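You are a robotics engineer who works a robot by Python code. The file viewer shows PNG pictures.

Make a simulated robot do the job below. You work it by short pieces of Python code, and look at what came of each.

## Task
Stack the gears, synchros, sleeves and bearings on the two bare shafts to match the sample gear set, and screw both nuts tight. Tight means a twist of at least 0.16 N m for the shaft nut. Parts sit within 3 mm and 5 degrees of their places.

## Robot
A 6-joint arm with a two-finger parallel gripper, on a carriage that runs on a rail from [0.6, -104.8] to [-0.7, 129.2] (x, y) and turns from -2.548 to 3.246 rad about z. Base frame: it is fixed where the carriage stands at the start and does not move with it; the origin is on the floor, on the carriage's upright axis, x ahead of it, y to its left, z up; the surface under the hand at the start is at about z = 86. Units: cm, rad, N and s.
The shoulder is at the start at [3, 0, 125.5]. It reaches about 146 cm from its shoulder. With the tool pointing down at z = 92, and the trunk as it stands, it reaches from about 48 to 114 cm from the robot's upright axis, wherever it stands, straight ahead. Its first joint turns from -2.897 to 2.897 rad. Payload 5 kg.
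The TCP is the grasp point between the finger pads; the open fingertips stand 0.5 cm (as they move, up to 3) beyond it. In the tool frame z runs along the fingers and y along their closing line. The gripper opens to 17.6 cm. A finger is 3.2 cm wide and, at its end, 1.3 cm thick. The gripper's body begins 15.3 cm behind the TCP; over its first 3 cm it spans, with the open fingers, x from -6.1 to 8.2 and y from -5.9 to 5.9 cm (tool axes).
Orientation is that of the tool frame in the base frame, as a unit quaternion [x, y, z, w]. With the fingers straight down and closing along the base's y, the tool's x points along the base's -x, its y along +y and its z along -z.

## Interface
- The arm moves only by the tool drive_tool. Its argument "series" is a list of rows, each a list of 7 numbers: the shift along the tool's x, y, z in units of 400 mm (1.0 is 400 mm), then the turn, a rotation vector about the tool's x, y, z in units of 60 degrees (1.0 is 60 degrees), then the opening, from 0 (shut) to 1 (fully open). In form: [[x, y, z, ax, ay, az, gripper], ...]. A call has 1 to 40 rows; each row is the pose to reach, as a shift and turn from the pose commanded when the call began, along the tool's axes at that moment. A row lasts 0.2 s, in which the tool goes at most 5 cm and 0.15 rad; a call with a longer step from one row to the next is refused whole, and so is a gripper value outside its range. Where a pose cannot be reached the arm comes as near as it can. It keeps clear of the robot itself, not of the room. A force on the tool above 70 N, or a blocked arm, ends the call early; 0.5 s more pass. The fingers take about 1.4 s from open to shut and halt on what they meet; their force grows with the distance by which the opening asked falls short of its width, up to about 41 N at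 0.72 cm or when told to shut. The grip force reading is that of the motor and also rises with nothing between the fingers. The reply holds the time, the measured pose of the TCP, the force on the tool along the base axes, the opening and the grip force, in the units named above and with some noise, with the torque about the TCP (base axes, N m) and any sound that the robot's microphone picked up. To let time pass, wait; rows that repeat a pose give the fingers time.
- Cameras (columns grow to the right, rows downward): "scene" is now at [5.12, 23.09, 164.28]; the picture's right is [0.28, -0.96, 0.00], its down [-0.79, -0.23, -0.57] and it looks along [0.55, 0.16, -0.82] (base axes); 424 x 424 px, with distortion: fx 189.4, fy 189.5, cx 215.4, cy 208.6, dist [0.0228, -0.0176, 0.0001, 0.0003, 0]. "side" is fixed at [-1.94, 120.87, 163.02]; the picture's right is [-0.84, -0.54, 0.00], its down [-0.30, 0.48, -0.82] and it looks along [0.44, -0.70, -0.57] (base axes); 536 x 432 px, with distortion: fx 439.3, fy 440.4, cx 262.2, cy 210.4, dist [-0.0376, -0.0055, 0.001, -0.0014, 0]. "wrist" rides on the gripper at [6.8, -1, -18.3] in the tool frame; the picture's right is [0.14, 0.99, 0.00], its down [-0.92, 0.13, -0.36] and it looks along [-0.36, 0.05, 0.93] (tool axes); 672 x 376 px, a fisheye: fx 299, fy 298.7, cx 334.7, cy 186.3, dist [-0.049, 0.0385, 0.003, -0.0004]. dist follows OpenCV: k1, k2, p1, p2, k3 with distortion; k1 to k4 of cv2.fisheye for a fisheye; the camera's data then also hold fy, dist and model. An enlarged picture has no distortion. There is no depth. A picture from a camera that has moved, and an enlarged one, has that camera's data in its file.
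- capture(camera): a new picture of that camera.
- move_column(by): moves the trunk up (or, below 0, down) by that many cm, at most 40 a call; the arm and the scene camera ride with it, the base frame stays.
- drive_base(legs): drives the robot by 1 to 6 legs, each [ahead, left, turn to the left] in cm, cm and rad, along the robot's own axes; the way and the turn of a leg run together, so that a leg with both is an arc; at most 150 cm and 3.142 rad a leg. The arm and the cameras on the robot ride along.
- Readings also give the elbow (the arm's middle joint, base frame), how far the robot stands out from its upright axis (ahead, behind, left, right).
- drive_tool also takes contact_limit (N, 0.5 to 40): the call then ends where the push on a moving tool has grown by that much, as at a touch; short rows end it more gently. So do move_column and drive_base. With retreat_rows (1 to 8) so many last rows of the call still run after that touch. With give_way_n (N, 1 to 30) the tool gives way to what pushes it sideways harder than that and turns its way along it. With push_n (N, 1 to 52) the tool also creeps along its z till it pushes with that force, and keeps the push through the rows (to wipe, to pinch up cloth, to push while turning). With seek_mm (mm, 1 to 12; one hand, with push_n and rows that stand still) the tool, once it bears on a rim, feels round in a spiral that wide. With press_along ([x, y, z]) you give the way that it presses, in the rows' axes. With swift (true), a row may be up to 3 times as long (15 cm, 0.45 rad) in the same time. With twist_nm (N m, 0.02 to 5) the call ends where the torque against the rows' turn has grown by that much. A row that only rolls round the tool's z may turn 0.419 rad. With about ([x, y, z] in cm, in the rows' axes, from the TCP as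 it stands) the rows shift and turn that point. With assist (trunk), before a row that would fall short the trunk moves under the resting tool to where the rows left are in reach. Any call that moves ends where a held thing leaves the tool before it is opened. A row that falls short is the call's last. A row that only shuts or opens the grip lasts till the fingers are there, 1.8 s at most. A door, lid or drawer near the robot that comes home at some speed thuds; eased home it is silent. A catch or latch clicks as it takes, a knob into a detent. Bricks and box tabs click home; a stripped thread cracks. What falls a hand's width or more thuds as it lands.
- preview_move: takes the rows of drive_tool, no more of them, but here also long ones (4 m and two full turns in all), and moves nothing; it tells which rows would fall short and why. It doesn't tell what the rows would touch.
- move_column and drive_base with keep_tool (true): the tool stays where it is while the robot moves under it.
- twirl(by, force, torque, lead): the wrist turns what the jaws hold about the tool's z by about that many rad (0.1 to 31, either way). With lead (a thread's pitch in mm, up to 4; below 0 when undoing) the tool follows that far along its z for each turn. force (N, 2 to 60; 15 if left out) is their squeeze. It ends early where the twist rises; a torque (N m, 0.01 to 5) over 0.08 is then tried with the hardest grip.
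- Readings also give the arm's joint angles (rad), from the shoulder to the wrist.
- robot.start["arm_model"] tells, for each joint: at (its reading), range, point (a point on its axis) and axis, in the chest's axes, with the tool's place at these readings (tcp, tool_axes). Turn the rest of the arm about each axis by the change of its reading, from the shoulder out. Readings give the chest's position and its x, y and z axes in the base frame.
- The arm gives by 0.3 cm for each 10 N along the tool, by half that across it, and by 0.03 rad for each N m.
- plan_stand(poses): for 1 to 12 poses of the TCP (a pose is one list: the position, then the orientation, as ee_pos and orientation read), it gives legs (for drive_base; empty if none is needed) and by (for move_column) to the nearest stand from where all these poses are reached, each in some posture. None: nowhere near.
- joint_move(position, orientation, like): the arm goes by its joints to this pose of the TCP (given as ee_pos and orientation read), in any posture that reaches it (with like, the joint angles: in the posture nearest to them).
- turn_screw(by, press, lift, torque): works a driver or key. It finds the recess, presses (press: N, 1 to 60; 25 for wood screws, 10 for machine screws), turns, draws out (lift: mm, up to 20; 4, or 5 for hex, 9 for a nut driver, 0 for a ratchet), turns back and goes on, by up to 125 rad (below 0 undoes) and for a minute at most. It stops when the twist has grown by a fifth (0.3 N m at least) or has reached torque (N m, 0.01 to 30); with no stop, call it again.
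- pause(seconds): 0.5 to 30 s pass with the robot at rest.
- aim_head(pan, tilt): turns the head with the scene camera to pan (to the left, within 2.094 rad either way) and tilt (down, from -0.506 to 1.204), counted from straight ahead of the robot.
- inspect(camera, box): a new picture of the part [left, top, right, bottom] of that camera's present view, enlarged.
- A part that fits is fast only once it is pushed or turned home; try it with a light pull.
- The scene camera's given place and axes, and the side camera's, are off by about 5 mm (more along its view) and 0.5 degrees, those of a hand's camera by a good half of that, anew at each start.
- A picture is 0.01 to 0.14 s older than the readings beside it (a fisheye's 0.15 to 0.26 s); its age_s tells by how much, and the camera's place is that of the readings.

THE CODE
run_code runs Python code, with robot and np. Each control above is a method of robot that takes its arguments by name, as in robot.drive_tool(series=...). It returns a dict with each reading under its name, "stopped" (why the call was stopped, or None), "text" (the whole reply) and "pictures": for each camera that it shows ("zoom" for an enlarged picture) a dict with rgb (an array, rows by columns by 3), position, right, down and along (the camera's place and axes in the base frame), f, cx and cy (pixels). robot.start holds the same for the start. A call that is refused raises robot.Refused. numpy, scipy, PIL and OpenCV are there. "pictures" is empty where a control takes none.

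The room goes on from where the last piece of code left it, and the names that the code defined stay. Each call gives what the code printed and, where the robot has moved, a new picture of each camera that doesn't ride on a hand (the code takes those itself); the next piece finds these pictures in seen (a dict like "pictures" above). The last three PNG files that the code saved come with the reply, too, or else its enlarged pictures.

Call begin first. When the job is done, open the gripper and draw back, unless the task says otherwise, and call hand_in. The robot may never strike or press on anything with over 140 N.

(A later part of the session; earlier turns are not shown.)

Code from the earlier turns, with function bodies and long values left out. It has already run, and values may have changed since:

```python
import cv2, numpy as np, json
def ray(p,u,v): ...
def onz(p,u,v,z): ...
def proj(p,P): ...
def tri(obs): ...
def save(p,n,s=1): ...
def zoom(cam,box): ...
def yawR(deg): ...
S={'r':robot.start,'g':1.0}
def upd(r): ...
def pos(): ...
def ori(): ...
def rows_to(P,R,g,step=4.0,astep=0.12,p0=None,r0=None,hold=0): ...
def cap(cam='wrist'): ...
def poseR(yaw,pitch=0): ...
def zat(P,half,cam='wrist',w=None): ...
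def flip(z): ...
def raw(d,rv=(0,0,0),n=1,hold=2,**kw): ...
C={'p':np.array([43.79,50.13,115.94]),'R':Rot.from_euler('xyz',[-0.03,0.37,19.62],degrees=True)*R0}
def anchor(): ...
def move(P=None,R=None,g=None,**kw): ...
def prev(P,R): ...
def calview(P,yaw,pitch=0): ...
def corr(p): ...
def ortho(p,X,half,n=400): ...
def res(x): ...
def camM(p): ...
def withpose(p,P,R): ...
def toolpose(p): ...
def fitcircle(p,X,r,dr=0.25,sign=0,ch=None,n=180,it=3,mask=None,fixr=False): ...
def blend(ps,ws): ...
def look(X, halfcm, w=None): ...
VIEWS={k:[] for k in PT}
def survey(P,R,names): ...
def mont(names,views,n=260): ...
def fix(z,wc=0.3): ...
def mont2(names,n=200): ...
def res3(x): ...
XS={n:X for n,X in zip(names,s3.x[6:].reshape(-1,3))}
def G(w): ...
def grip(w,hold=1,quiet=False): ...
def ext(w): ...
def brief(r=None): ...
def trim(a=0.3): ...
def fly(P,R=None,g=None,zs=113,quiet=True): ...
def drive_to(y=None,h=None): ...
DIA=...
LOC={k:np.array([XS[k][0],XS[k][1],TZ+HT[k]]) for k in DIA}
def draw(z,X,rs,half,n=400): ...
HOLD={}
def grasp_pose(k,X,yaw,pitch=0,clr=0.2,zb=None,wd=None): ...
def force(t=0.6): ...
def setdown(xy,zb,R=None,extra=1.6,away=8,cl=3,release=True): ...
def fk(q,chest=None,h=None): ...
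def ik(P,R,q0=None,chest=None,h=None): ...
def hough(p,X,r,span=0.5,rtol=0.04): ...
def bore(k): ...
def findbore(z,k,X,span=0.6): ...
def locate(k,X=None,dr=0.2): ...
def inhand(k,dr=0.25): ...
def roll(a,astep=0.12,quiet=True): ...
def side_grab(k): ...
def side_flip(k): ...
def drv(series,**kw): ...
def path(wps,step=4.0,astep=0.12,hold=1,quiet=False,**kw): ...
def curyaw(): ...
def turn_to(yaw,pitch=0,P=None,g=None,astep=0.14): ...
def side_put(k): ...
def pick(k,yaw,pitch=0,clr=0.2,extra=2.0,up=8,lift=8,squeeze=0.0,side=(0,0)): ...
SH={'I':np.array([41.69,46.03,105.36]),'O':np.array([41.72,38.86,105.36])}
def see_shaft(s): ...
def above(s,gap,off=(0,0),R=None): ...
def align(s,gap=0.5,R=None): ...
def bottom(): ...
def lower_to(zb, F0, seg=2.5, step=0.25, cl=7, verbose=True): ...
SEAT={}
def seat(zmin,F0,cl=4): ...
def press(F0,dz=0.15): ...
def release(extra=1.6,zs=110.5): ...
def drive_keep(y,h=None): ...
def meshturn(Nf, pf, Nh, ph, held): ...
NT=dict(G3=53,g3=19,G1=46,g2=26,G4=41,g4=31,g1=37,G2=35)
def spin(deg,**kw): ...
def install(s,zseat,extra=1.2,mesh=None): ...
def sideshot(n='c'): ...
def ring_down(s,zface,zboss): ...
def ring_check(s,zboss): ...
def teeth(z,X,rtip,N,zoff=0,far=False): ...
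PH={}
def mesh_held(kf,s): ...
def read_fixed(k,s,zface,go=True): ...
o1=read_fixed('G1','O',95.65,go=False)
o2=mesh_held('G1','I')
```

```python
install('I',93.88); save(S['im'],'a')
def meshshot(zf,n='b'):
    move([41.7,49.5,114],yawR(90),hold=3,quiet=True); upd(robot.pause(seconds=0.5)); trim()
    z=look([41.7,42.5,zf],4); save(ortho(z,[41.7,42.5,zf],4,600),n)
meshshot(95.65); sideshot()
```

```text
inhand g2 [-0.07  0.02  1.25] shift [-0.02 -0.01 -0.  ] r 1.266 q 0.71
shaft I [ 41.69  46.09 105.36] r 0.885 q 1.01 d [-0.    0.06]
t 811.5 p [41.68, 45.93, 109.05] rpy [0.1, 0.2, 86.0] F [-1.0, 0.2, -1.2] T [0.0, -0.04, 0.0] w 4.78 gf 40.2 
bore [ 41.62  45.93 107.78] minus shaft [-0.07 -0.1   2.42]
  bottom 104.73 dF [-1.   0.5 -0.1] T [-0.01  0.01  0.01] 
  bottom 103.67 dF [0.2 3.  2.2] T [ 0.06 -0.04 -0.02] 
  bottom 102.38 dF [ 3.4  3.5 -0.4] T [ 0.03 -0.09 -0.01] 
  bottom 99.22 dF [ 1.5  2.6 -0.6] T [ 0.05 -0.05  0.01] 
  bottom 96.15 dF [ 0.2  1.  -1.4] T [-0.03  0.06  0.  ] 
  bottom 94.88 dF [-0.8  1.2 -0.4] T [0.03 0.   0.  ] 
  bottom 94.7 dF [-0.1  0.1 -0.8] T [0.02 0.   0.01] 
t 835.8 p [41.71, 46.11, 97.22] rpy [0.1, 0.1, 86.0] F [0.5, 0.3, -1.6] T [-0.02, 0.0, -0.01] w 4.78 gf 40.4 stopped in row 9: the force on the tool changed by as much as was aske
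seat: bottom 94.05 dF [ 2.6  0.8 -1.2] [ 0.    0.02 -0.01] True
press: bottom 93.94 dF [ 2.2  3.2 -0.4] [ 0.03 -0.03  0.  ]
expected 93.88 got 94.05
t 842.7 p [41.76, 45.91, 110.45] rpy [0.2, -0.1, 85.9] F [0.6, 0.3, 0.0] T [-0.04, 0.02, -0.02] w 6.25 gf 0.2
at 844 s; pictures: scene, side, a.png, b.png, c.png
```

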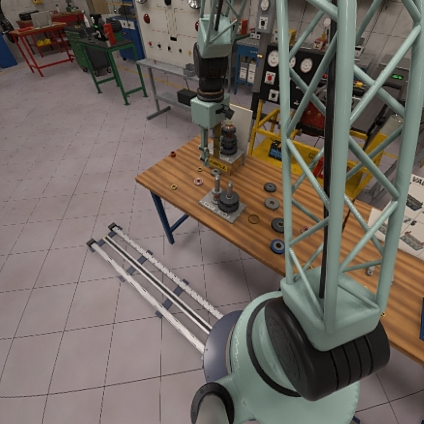

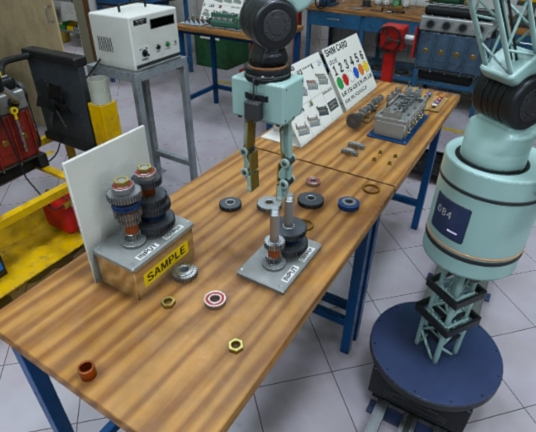

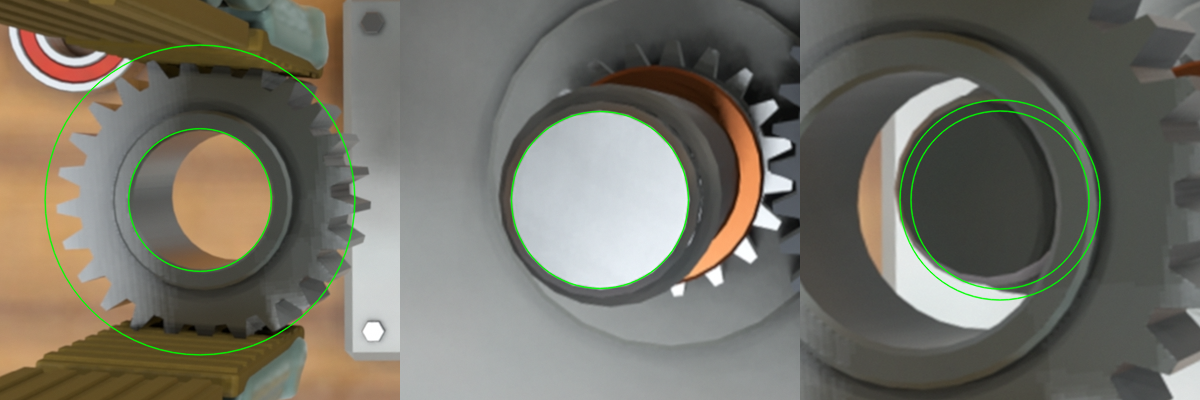

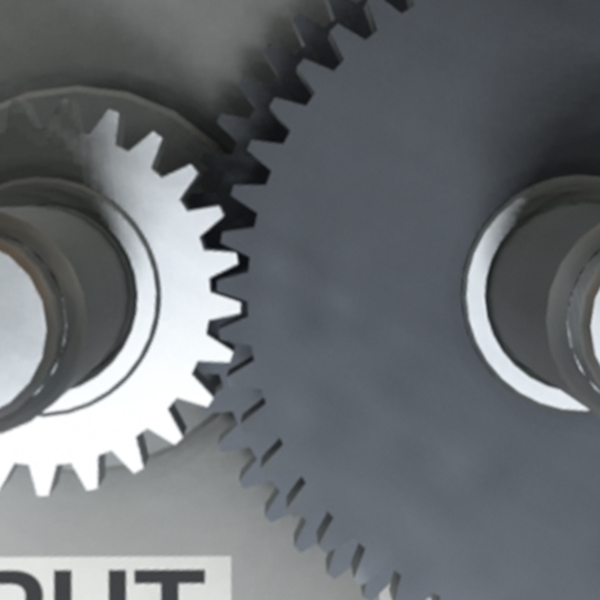

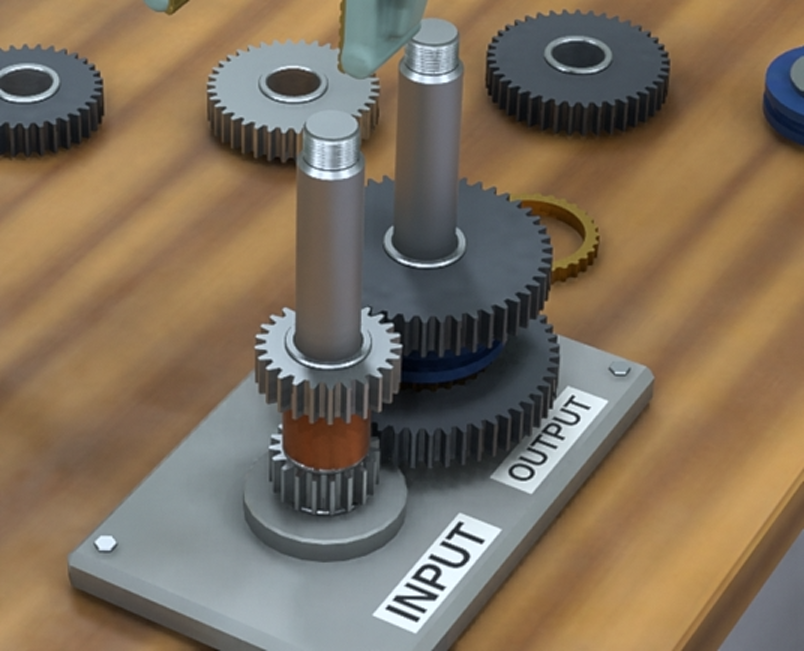

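```python
def seat2(zmin,F0,cl=4):
    for it in range(6):
        r=move(C['p']-[0,0,max(bottom()-zmin,0.05)],step=0.08,contact_limit=cl,hold=1,quiet=True)
        b=bottom()
        if not r['stopped']: print('no touch down to',round(b,2)); return b,False
        move(C['p']-[0,0,0.14],step=0.07,hold=2,quiet=True); F,T=force(0.8); dF=F-F0; b2=bottom()
        print('seat: bottom',round(b,2),round(b2,2),'dF',dF.round(1))
        if dF[2]>2.6 and dF[2]>0.9*np.linalg.norm(dF[:2]): return b2,True
        if np.linalg.norm(dF[:2])>1.5:
            d=np.clip(dF[:2]*0.014,-0.1,0.1); move(C['p']+[d[0],d[1],0],hold=1,quiet=True)
    return b2,False
def install(s,zseat,extra=1.2):
    k=HOLD['k']; R=C['R']
    fly(above(s,2.5,(0,DIA[k]/2+2.2),R),R,zs=max(112,above(s,2.5)[2]))
    align(s); im=S['im']
    F0=np.mean([force()[0] for i in range(2)],0); S['F0']=F0
    ok=lower_to(max(102.5,zseat+0.8),F0,seg=1.2,step=0.12,verbose=False)
    if ok: ok=lower_to(zseat+0.8,F0,seg=3,verbose=False)
    if not ok: raise RuntimeError('stuck on the way down')
    b,st_=seat2(zseat-0.5,F0); SEAT[k]=b
    print('expected',zseat,'got',round(b,2))
    if abs(b-zseat)>0.3 or not st_: raise RuntimeError('seat height off')
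    release(extra=extra)
turn_to(0,12,P=[54,60.2,112],g=G(8.5))
pick('g4',0,12,clr=0.2,lift=3,side=(-2.5,0)); save(S['im'],'a')
move(C['p']+[-4,0,8],step=2,quiet=True); move([50,57,112],step=3,quiet=True)
turn_to(90,12,P=above('I',2.5,(0,6),poseR(90,12))+[0,0,1])
install('I',95.82); save(S['im'],'b'); sideshot()
```

```text
locate g4 [59.76 60.3  88.2 ] r 1.228 q 0.93 moved [-0.07  0.09]
locate g4 [59.8  60.28 88.2 ] r 1.22 q 0.96 moved [ 0.04 -0.02]
locate g4 [59.68 60.2  88.2 ] r 1.213 q 0.91 moved [-0.1 -0.1]
t 857.2 p [59.21, 60.22, 89.58] rpy [-0.1, -11.7, -0.1] F [0.1, -1.0, -0.9] T [0.08, -0.14, -0.05] w 6.02 gf 40.2 
t 859.1 p [56.83, 60.26, 92.47] rpy [0.0, -11.9, -0.1] F [0.9, 0.1, -3.3] T [0.0, 0.0, 0.04] w 6.02 gf 39.5 
inhand g4 [-0.25  0.01  1.38] shift [ 0.01 -0.03 -0.  ] r 1.278 q 0.96
inhand g4 [-0.24  0.01  1.37] shift [ 0.02  0.   -0.  ] r 1.275 q 1.01
shaft I [ 41.75  46.   105.36] r 0.907 q 0.78 d [ 0.06 -0.03]
t 870.4 p [41.73, 45.49, 109.47] rpy [0.0, -11.8, 89.9] F [0.0, -0.6, -3.4] T [0.0, 0.0, 0.01] w 6.02 gf 40.4 
bore [ 41.64  46.06 108.09] minus shaft [-0.05  0.03  2.73]
t 890.6 p [41.74, 45.47, 99.35] rpy [0.0, -11.8, 89.9] F [-0.7, -0.6, -4.4] T [-0.02, 0.01, 0.01] w 6.02 gf 40.3 stopped in row 12: the force on the tool changed by as much as was ask
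seat: bottom 95.85 95.84 dF [-1.   1.6  7. ]
expected 95.82 got 95.84
t 897.8 p [41.78, 45.56, 110.47] rpy [0.2, -12.0, 89.9] F [0.4, 0.5, 0.0] T [0.01, -0.01, 0.01] w 7.58 gf 0.0
at 898 s; pictures: scene, side, a.png, b.png, c.png
```

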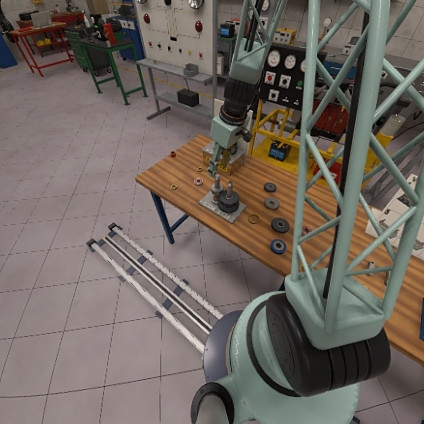

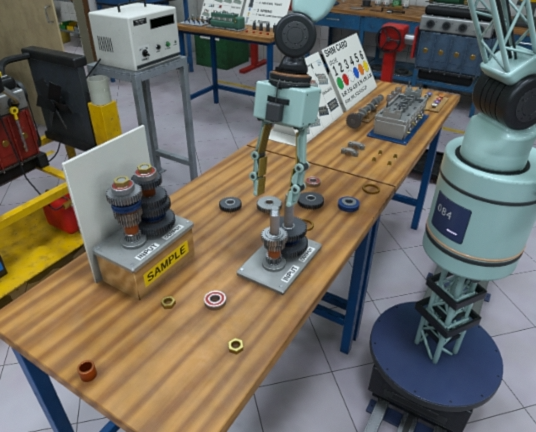

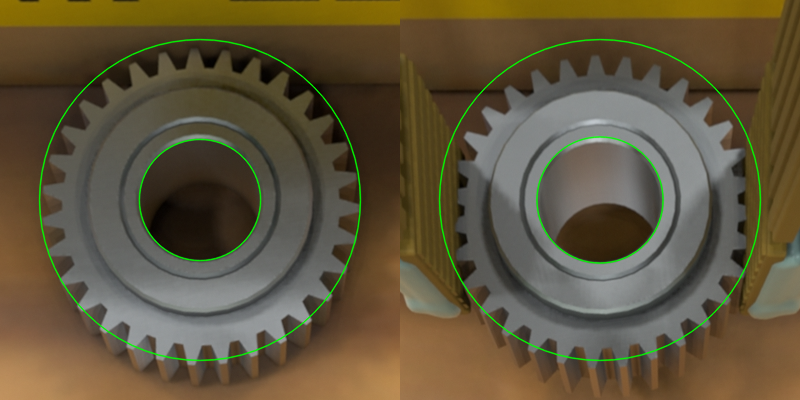

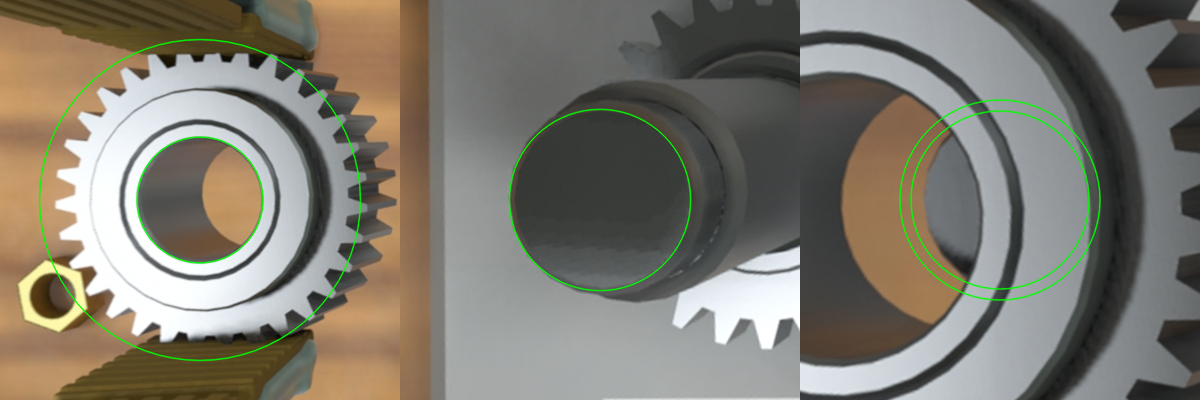

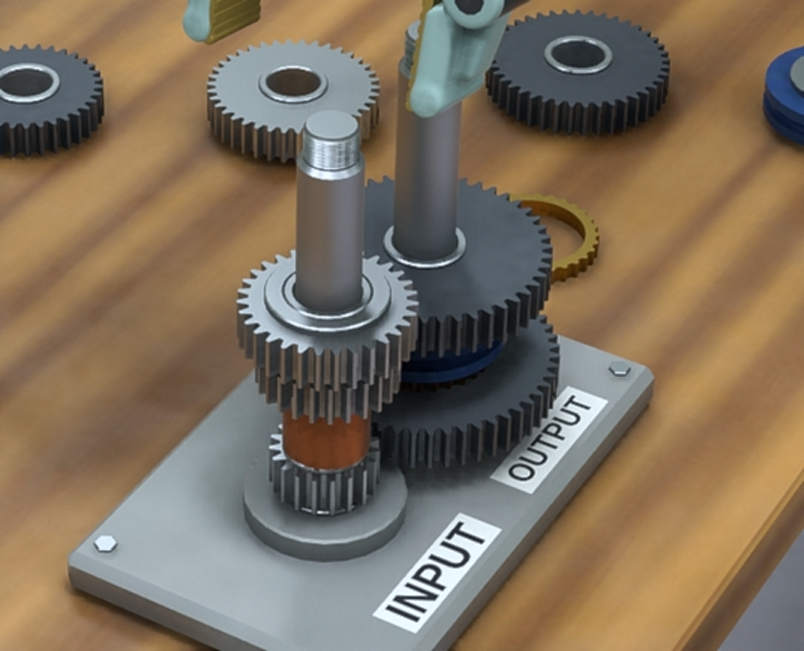

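```python
o1=read_fixed('g4','I',97.65)
drive_keep(-44,1.15)
fly([48.12,12.46,104],yawR(90),G(10.5),zs=112)
pick('G4',90,0,clr=0.25); save(S['im'],'a')
fly(above('O',3,(0,-3)),zs=112)
o2=mesh_held('g4','O'); save(np.hstack([o1,o2]),'b')
```

```text
teeth N 31 phase deg -0.88 amp [np.float64(2.14), np.float64(4.55), np.float64(0.91)]
t 909.2 p [40.67, 52.84, 113.1] rpy [0.0, 0.2, 90.0] F [0.0, -0.5, -0.8] T [-0.04, 0.08, 0.01] w 7.58 gf 0.0 
[0.2, -44.16, 125.42] [0.46, -44.39, 1.157]
locate G4 [48.05 12.45 87.95] r 1.265 q 0.87 moved [-0.06 -0.01]
locate G4 [48.13 12.44 87.95] r 1.22 q 0.98 moved [ 0.08 -0.01]
locate G4 [48.15 12.41 87.95] r 1.221 q 1.01 moved [ 0.06 -0.03]
t 922.5 p [48.13, 12.5, 89.16] rpy [0.0, 0.2, 90.0] F [0.4, -0.7, 0.2] T [0.0, 0.0, -0.03] w 8.02 gf 39.8 
t 924.6 p [47.99, 12.55, 97.13] rpy [0.0, 0.2, 90.0] F [1.0, -0.4, -6.1] T [0.0, -0.01, 0.01] w 8.02 gf 40.2 
inhand G4 [0.13 0.02 1.14] shift [ 0.1 -0.   0. ] r 1.23 q 0.95
inhand G4 [0.08 0.05 1.14] shift [-0.04  0.03  0.  ] r 1.27 q 0.64
teeth N 41 phase deg -1.59 amp [np.float64(3.35), np.float64(3.35), np.float64(2.4)]
turn 2.68
at 930 s; pictures: scene, side, a.png, b.png
```

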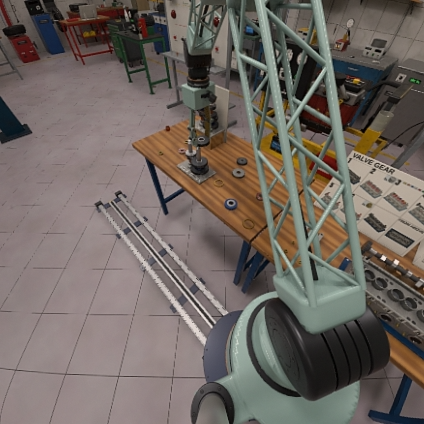

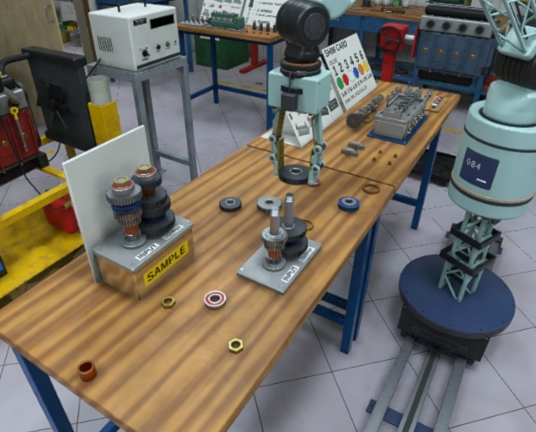

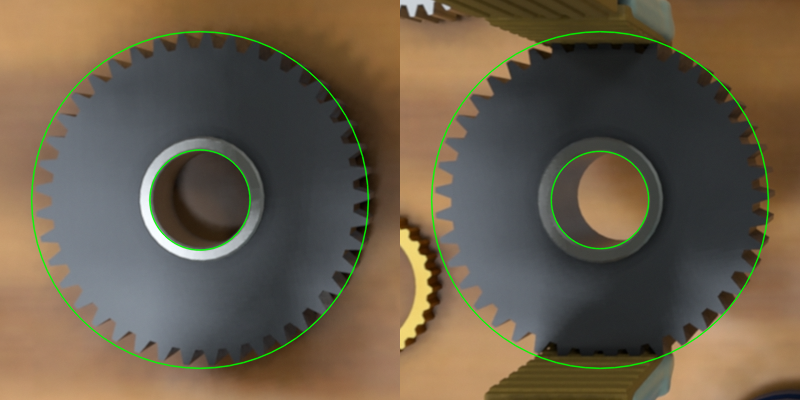

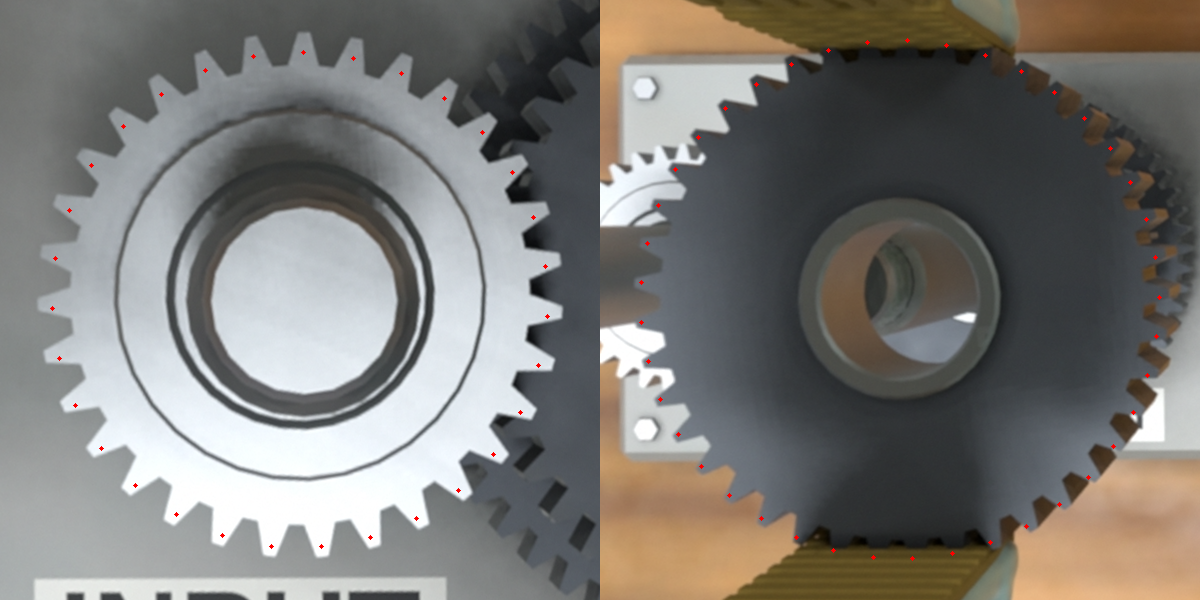

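```python
install('O',95.8)
meshshot(97.65); sideshot()
fly([44.13,24.64,106],yawR(90),G(7.8),zs=112)
pick('r3',90,0,clr=0.12)
d=ring_down('I',97.65,98.03); ring_check('I',98.03); save(S['im'],'a')
```

```text
inhand G4 [0.12 0.02 1.14] shift [-0.01  0.    0.  ] r 1.229 q 0.82
shaft O [ 41.72  38.83 105.36] r 0.884 q 1.01 d [-0.   -0.03]
t 935.2 p [41.76, 38.99, 108.95] rpy [0.1, -0.2, 92.4] F [-0.6, -0.8, -6.1] T [0.01, -0.01, -0.01] w 8.02 gf 40.0 
bore [ 41.69  38.87 107.87] minus shaft [-0.03  0.01  2.51]
t 955.6 p [41.71, 39.07, 98.82] rpy [0.2, -0.3, 92.6] F [0.3, 0.0, -6.0] T [0.02, -0.03, -0.01] w 8.02 gf 40.5 stopped in row 11: the force on the tool changed by as much as was ask
seat: bottom 95.72 95.72 dF [0.  0.4 2.2]
t 958.6 p [41.69, 39.03, 98.81] rpy [0.2, -0.2, 92.6] F [0.3, 0.2, -5.8] T [-0.02, -0.03, 0.0] w 8.02 gf 39.7 stopped in row 4: the force on the tool changed by as much as was aske
seat: bottom 95.72 95.72 dF [-0.5 -0.6  6.2]
expected 95.8 got 95.72
t 965.6 p [41.75, 38.9, 110.68] rpy [0.2, -0.3, 92.6] F [1.4, 0.2, -0.1] T [-0.03, 0.01, 0.03] w 9.5 gf 0.0 
locate r3 [44.04 24.63 86.7 ] r 2.353 q 0.81 moved [-0.09 -0.01]
locate r3 [44.09 24.77 86.7 ] r 2.351 q 0.89 moved [0.06 0.14]
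locate r3 [44.07 24.68 86.7 ] r 2.348 q 0.9 moved [ 0.01 -0.03]
t 978.7 p [44.08, 24.59, 89.13] rpy [0.2, 0.2, 90.1] F [-1.5, 0.0, 2.2] T [-0.03, 0.02, 0.0] w 5.74 gf 40.1 
t 980.8 p [43.94, 24.53, 97.23] rpy [0.2, 0.2, 90.1] F [0.7, 0.1, -0.1] T [-0.01, 0.05, 0.01] w 5.74 gf 40.0 
inhand r3 [0.01 0.01 2.42] shift [0.07 0.01 0.  ] r 2.347 q 0.96
inhand r3 [0.01 0.01 2.42] shift [-0. -0.  0.] r 2.348 q 0.89
t 991.7 p [41.68, 45.91, 101.54] rpy [-0.1, 0.1, 90.0] F [0.2, -0.4, -0.4] T [0.02, -0.03, 0.02] w 5.74 gf 40.1 
ring [41.68 46.02 99.12] 0.71 boss [41.69 46.13 98.03] 0.4 d [0.01 0.11]
ring [41.68 46.01 99.12]
at 993 s; pictures: scene, side, b.png, c.png, a.png
```

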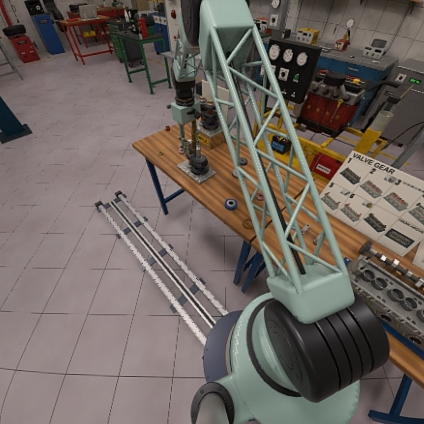

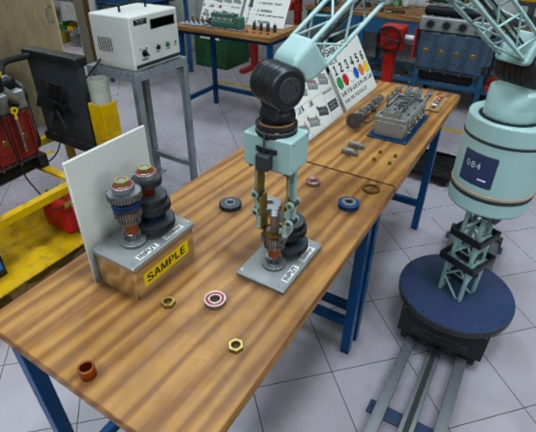

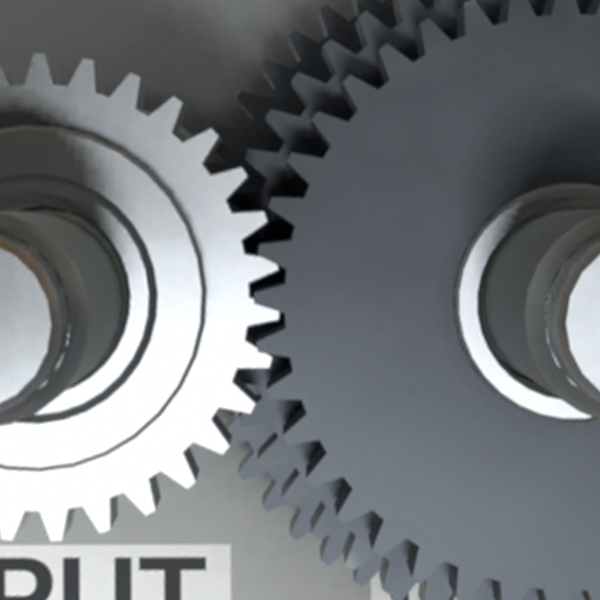

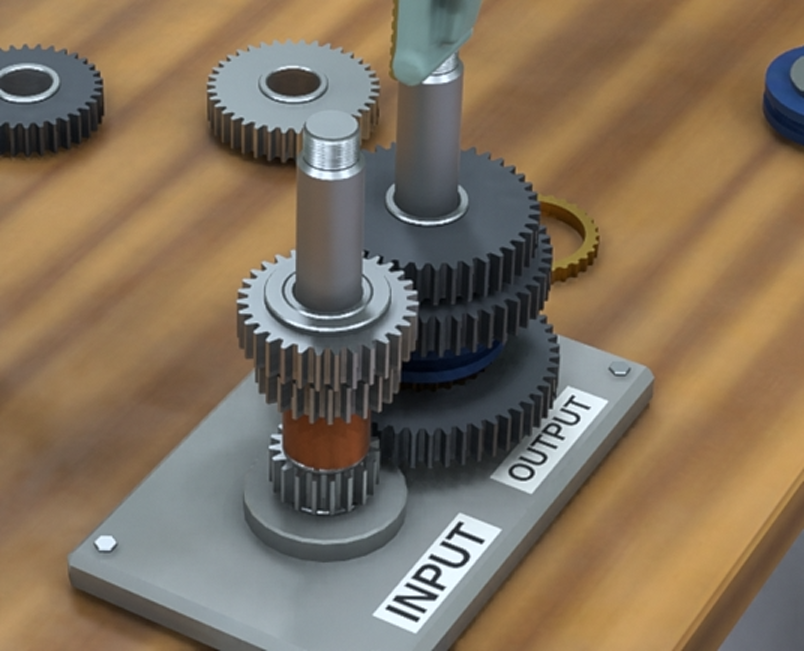

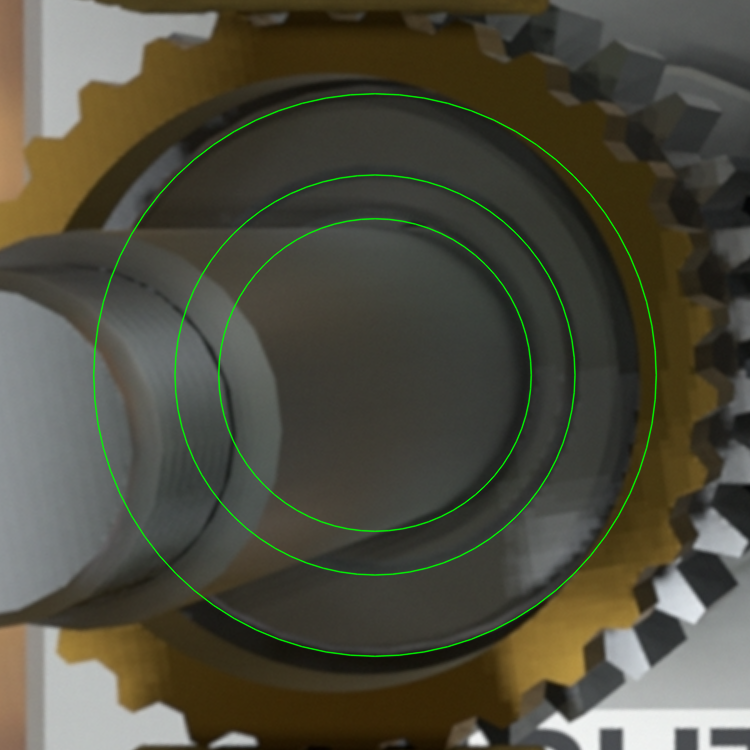

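```python
move(C['p']+[0,0.03,0],quiet=True)
b,st_=seat2(97.2,S['F0'],cl=3); SEAT['r3']=b
assert st_ and abs(b-97.62)<0.2
release(extra=1.2)
LOC['hub2']=np.array([36.88,8.27,88.35])
fly([36.88,8.27,104],yawR(90),G(8.6),zs=112)
pick('hub2',90,0,clr=0.5)
install('I',98.02); sideshot()
fly([34.49,-5.74,104],yawR(90),G(7.8),zs=112)
print(S['r']['joint angles'])
```

```text
t 996.1 p [41.73, 46.1, 100.77] rpy [-0.1, 0.1, 90.0] F [1.2, -0.3, 0.6] T [-0.04, 0.02, -0.02] w 5.74 gf 40.4 stopped in row 12: the force on the tool changed by as much as was ask
seat: bottom 97.65 97.64 dF [-0.9 -0.1  2.7]
t 1002.6 p [41.7, 46.13, 110.53] rpy [0.1, -0.1, 90.0] F [-1.0, 0.3, -0.9] T [-0.03, -0.02, 0.03] w 7.24 gf 0.1 
locate hub2 [36.76  8.37 88.35] r 1.272 q 0.83 moved [-0.12  0.1 ]
locate hub2 [36.81  8.3  88.35] r 1.229 q 0.79 moved [ 0.04 -0.07]
locate hub2 [36.77  8.39 88.35] r 1.22 q 1.01 moved [-0.02  0.06]
t 1015.2 p [36.88, 8.4, 89.39] rpy [0.1, -0.1, 90.0] F [0.0, 0.8, -0.8] T [-0.02, 0.0, -0.01] w 6.75 gf 39.7 
t 1017.5 p [36.8, 8.24, 97.35] rpy [0.0, 0.0, 90.0] F [0.7, -0.2, -4.4] T [0.0, -0.04, 0.02] w 6.75 gf 40.3 
inhand hub2 [0.01 0.01 1.07] shift [-0.03 -0.03  0.  ] r 1.234 q 0.76
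inhand hub2 [-0.04  0.02  1.07] shift [-0.04  0.01 -0.  ] r 1.267 q 0.76
shaft I [ 41.64  46.01 105.36] r 0.886 q 1.01 d [-0.05 -0.02]
t 1025.5 p [41.77, 45.99, 109.54] rpy [0.1, -0.1, 90.0] F [-0.3, -0.8, -4.4] T [-0.02, -0.02, -0.02] w 6.75 gf 39.9 
bore [ 41.74  45.97 108.38] minus shaft [ 0.05 -0.06  3.02]
t 1044.6 p [41.89, 46.11, 101.33] rpy [0.0, -0.2, 90.0] F [-2.4, 1.9, -3.1] T [0.12, 0.0, 0.03] w 6.75 gf 40.2 stopped in row 13: the force on the tool changed by as much as was ask
seat: bottom 97.92 97.92 dF [-0.8  0.6  3.9]
expected 98.02 got 97.92
t 1051.5 p [41.84, 45.93, 110.61] rpy [0.1, -0.1, 90.0] F [0.4, 0.2, 0.1] T [-0.02, 0.0, 0.0] w 8.26 gf 0.2 
[0.33, 0.454, 0.0, 2.438, 0.003, 0.248, -0.75]
at 1056 s; pictures: scene, side, c.png
```

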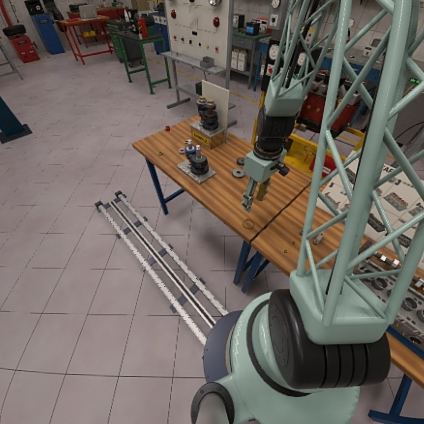

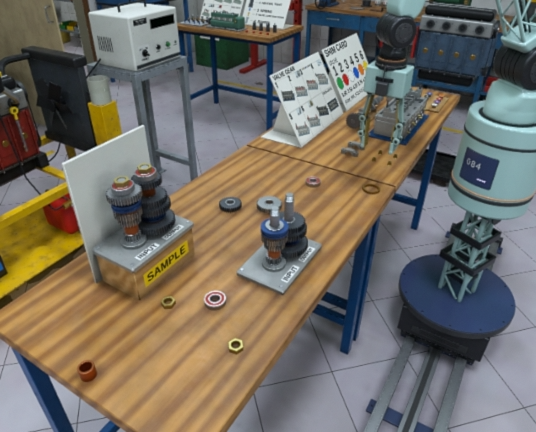

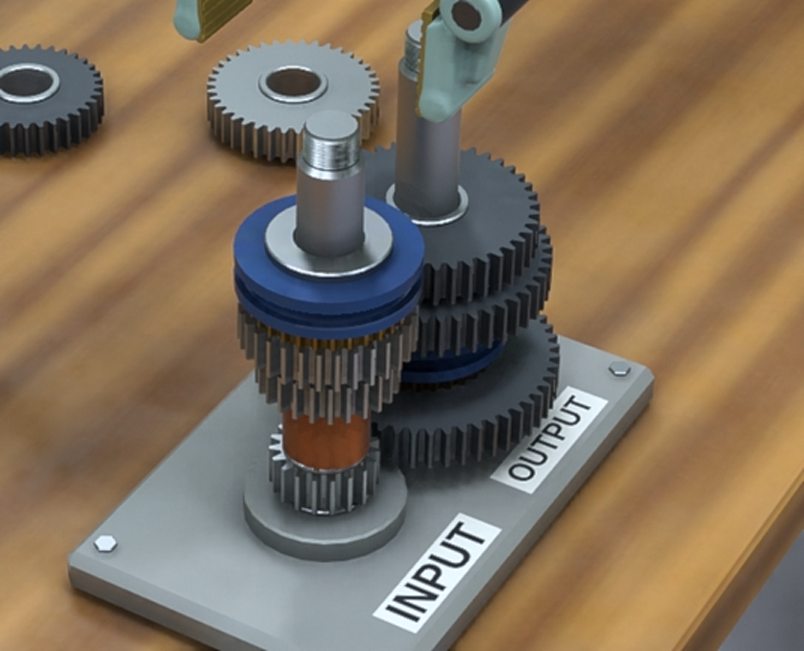

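```python
drive_keep(-60)
pick('r4',90,0,clr=0.12); save(S['im'],'b')
move([38,10,112],step=3,quiet=True)
drive_keep(-36)
d=ring_down('I',99.93,100.33); ring_check('I',100.33); save(S['im'],'a')
```

```text
t 1059.4 p [34.08, -5.46, 104.12] rpy [0.1, -0.1, 90.3] F [-0.1, 1.2, 0.1] T [-0.03, -0.02, -0.02] w 7.78 gf 0.1 
[0.35, -59.85, 125.59] [0.53, -60.01, 1.164]
locate r4 [34.41 -5.78 86.7 ] r 2.354 q 0.89 moved [-0.09 -0.04]
locate r4 [34.46 -5.85 86.7 ] r 2.352 q 0.87 moved [ 0.05 -0.07]
locate r4 [34.44 -5.78 86.7 ] r 2.34 q 0.88 moved [0.01 0.03]
t 1068.4 p [34.44, -5.76, 89.0] rpy [0.0, 0.0, 89.8] F [0.1, 0.1, 3.0] T [0.03, 0.01, -0.01] w 5.78 gf 40.8 
t 1070.5 p [34.6, -5.9, 97.04] rpy [0.1, -0.1, 89.8] F [-0.1, -0.3, -0.7] T [-0.01, 0.0, 0.03] w 5.78 gf 40.0 
inhand r4 [0.02 0.01 2.35] shift [-0.01  0.01  0.  ] r 2.345 q 0.95
t 1078.4 p [38.08, 10.37, 112.0] rpy [0.0, 0.0, 90.1] F [0.4, 0.3, -0.3] T [0.12, 0.0, -0.01] w 5.78 gf 39.8 
[0.17, -35.74, 125.61] [0.18, -36.03, 1.161]
inhand r4 [0.01 0.01 2.35] shift [-0. -0. -0.] r 2.344 q 0.93
t 1088.2 p [41.64, 46.04, 103.66] rpy [-0.2, 0.2, 90.1] F [-0.1, 0.1, -0.9] T [0.02, -0.04, -0.01] w 5.78 gf 40.2 
ring [ 41.57  46.   101.32] 0.81 boss [ 41.68  46.02 100.33] 0.49 d [0.11 0.03]
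ring [ 41.56  46.   101.32]
at 1089 s; pictures: scene, side, b.png, a.png
```

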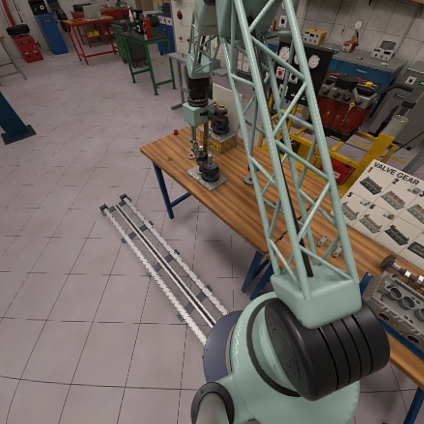

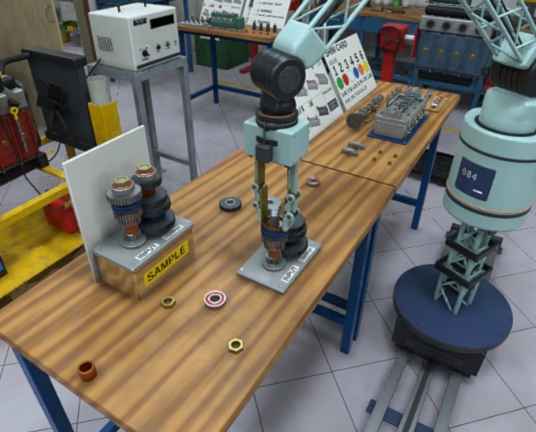

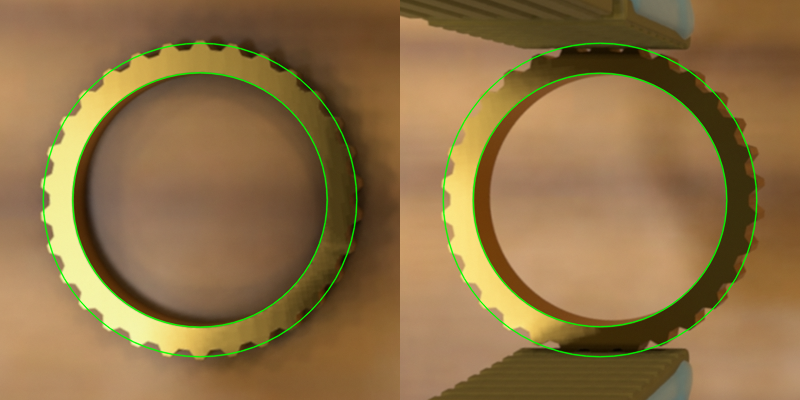

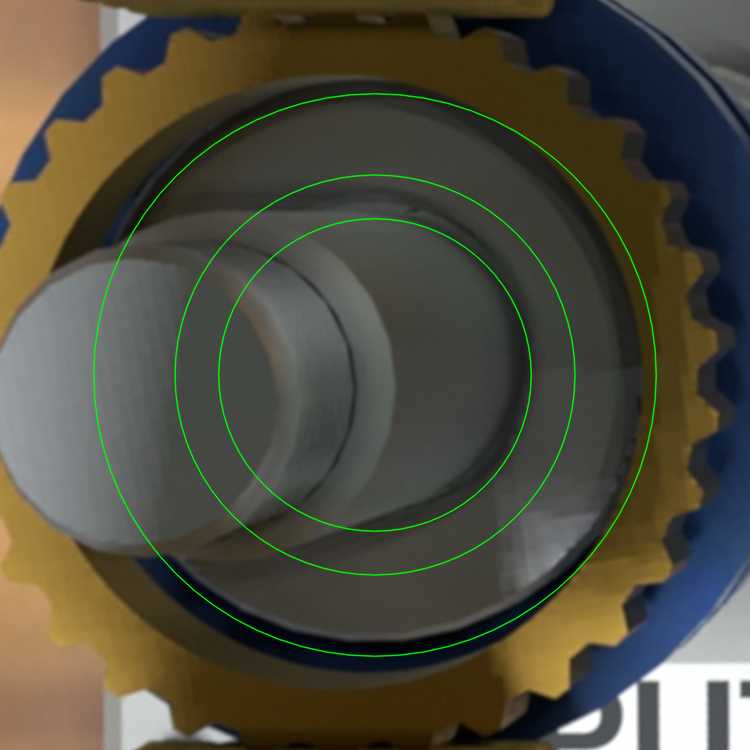

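```python
move(C['p']+[0.12,0.05,0],hold=2,quiet=True)
b,st_=seat2(99.5,S['F0'],cl=3); SEAT['r4']=b
ring_check('I',100.33); save(S['im'],'a')
assert st_ and abs(b-99.93)<0.2
release(extra=1.2)
LOC['g1']=np.array([57.87,21.92,88.2])
fly([57.87,21.92,104],yawR(90),G(9.8),zs=112)
pick('g1',90,0,clr=0.55); save(S['im'],'b')
install('I',100.3); sideshot()
```

```text
t 1092.7 p [41.76, 46.0, 103.15] rpy [0.0, 0.2, 90.1] F [-0.2, 1.1, 0.4] T [0.0, -0.01, 0.0] w 5.78 gf 40.1 stopped in row 12: the force on the tool changed by as much as was ask
seat: bottom 100.1 100.11 dF [ 0.7 -0.1  3.4]
ring [ 41.71  46.12 100.77]
t 1099.5 p [41.77, 46.1, 110.4] rpy [0.0, 0.0, 90.1] F [0.0, -0.7, -0.9] T [-0.02, 0.01, -0.01] w 7.25 gf 0.0 
locate g1 [57.95 21.96 88.2 ] r 1.261 q 0.86 moved [0.08 0.04]
locate g1 [57.95 21.92 88.2 ] r 1.221 q 0.87 moved [ 0.   -0.04]
locate g1 [57.93 21.81 88.2 ] r 1.218 q 1.01 moved [-0.02 -0.13]
t 1112.0 p [57.94, 21.83, 89.45] rpy [0.0, 0.0, 90.2] F [0.1, 1.0, 0.4] T [0.01, 0.09, 0.04] w 7.41 gf 40.1 
t 1114.2 p [58.14, 21.84, 97.33] rpy [0.0, 0.0, 90.2] F [-0.2, 0.1, -4.9] T [0.02, 0.04, 0.02] w 7.41 gf 39.7 
inhand g1 [0.06 0.01 1.22] shift [ 0.12  0.02 -0.  ] r 1.23 q 0.99
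inhand g1 [0.06 0.01 1.22] shift [ 0.   -0.01 -0.  ] r 1.232 q 0.81
shaft I [ 41.66  46.07 105.36] r 0.889 q 1.01 d [-0.03  0.04]
t 1122.0 p [41.76, 46.08, 109.12] rpy [0.2, -0.1, 90.2] F [-0.8, 0.1, -5.8] T [0.04, 0.01, -0.01] w 7.41 gf 39.9 
bore [ 41.71  46.02 107.9 ] minus shaft [ 0.02 -0.01  2.54]
t 1138.0 p [41.77, 46.1, 103.86] rpy [-0.2, -0.3, 90.0] F [-0.3, -0.2, -4.8] T [-0.02, 0.02, 0.0] w 7.41 gf 40.1 stopped in row 12: the force on the tool changed by as much as was ask
seat: bottom 100.44 100.41 dF [ 0.8 -0.7  3.7]
expected 100.3 got 100.41
t 1144.5 p [41.66, 46.05, 110.42] rpy [0.2, 0.1, 90.2] F [-0.8, 0.1, 0.3] T [0.01, -0.01, -0.01] w 8.93 gf 0.0
at 1145 s; pictures: scene, side, a.png, b.png, c.png
```

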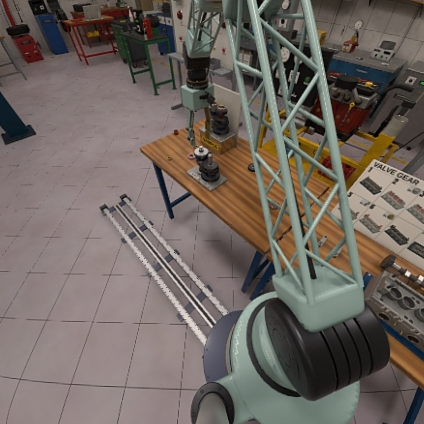

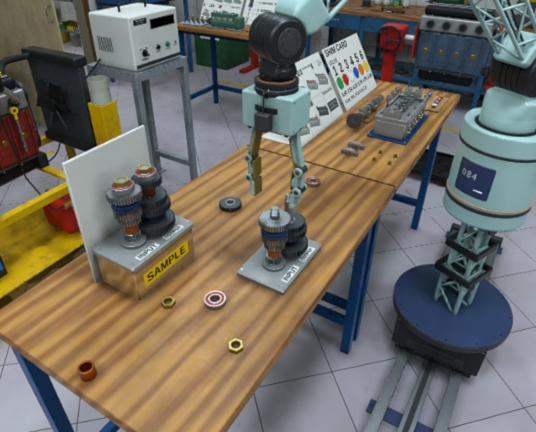

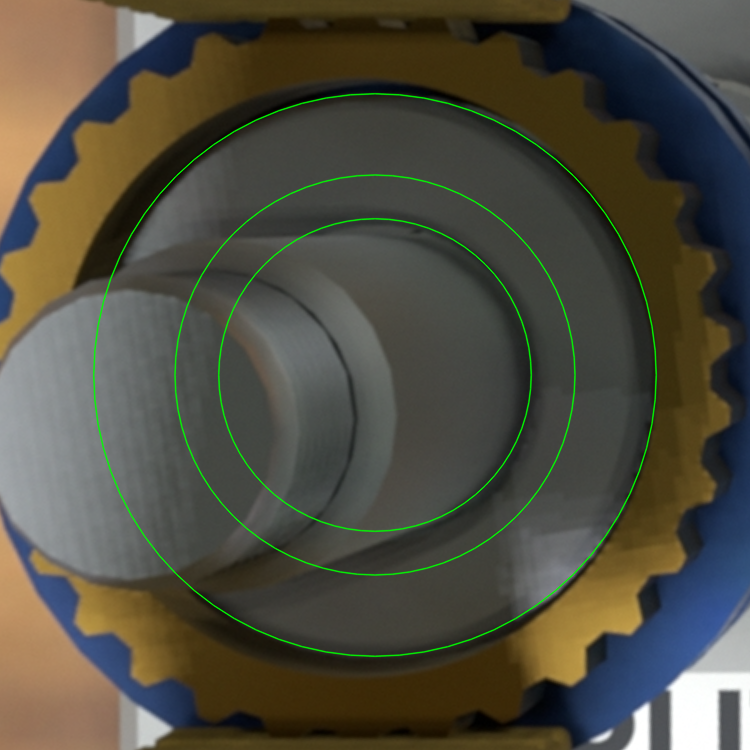

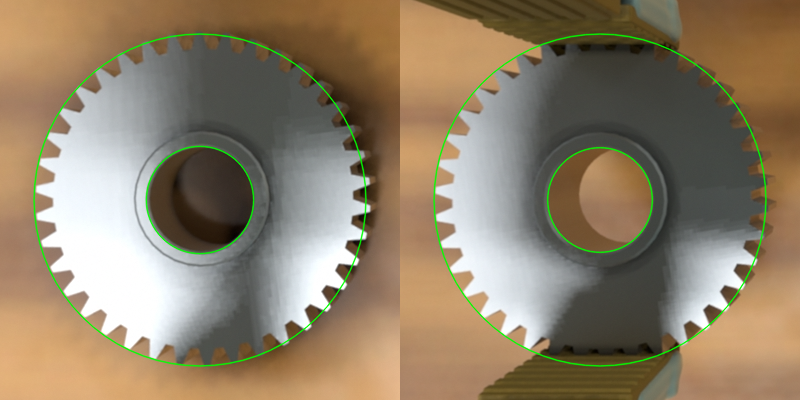

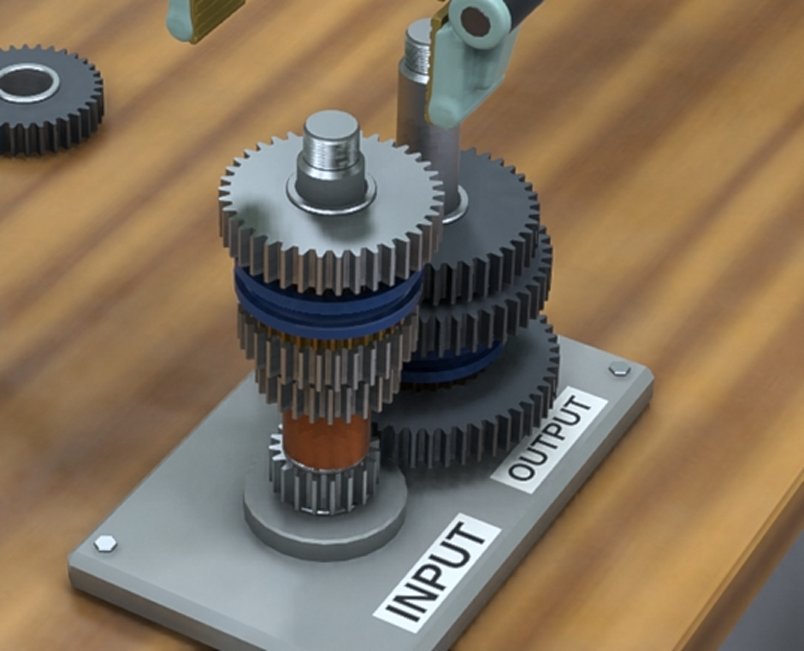

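```python
fly([52.98,1.1,104],yawR(90),G(7.2),zs=112)
pick('brg2',90,0,clr=0.2); save(S['im'],'a')
install('I',102.62); save(S['im'],'b'); sideshot()
```

```text
locate brg2 [52.95  1.22 87.25] r 1.295 q 1.0 moved [-0.03  0.12]
locate brg2 [52.97  1.17 87.25] r 1.269 q 0.89 moved [ 0.02 -0.05]
locate brg2 [53.    1.22 87.25] r 1.269 q 0.76 moved [0.05 0.02]
t 1157.2 p [52.98, 1.26, 89.2] rpy [0.0, -0.2, 89.7] F [-0.3, 0.6, -0.1] T [0.0, 0.01, 0.02] w 5.16 gf 39.4 
t 1159.3 p [52.96, 1.14, 97.2] rpy [-0.1, -0.1, 89.7] F [-0.3, 0.9, -2.4] T [-0.02, 0.08, 0.01] w 5.16 gf 39.7 
inhand brg2 [0.01 0.03 1.95] shift [-0.02  0.02  0.  ] r 1.275 q 0.83
inhand brg2 [0.06 0.03 1.95] shift [ 0.04 -0.   -0.  ] r 1.24 q 0.88
shaft I [ 41.66  46.05 105.36] r 0.884 q 1.01 d [-0.03  0.02]
t 1167.8 p [41.8, 46.07, 109.08] rpy [0.1, -0.1, 89.7] F [0.5, -0.3, -2.3] T [-0.01, 0.0, 0.03] w 5.16 gf 40.3 
bore [ 41.74  45.98 107.13] minus shaft [ 0.05 -0.05  1.77]
t 1180.4 p [41.73, 46.0, 105.77] rpy [0.1, -0.1, 89.5] F [0.6, -0.6, -1.5] T [-0.01, 0.0, 0.0] w 5.16 gf 39.8 stopped in row 14: the force on the tool changed by as much as was ask
seat: bottom 102.57 102.54 dF [-0.8 -0.   4.6]
expected 102.62 got 102.54
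t 1187.0 p [41.76, 46.14, 110.52] rpy [-0.1, -0.2, 89.5] F [0.1, 0.3, -0.5] T [-0.04, 0.02, 0.02] w 6.69 gf 0.1
at 1187 s; pictures: scene, side, a.png, b.png, c.png
```

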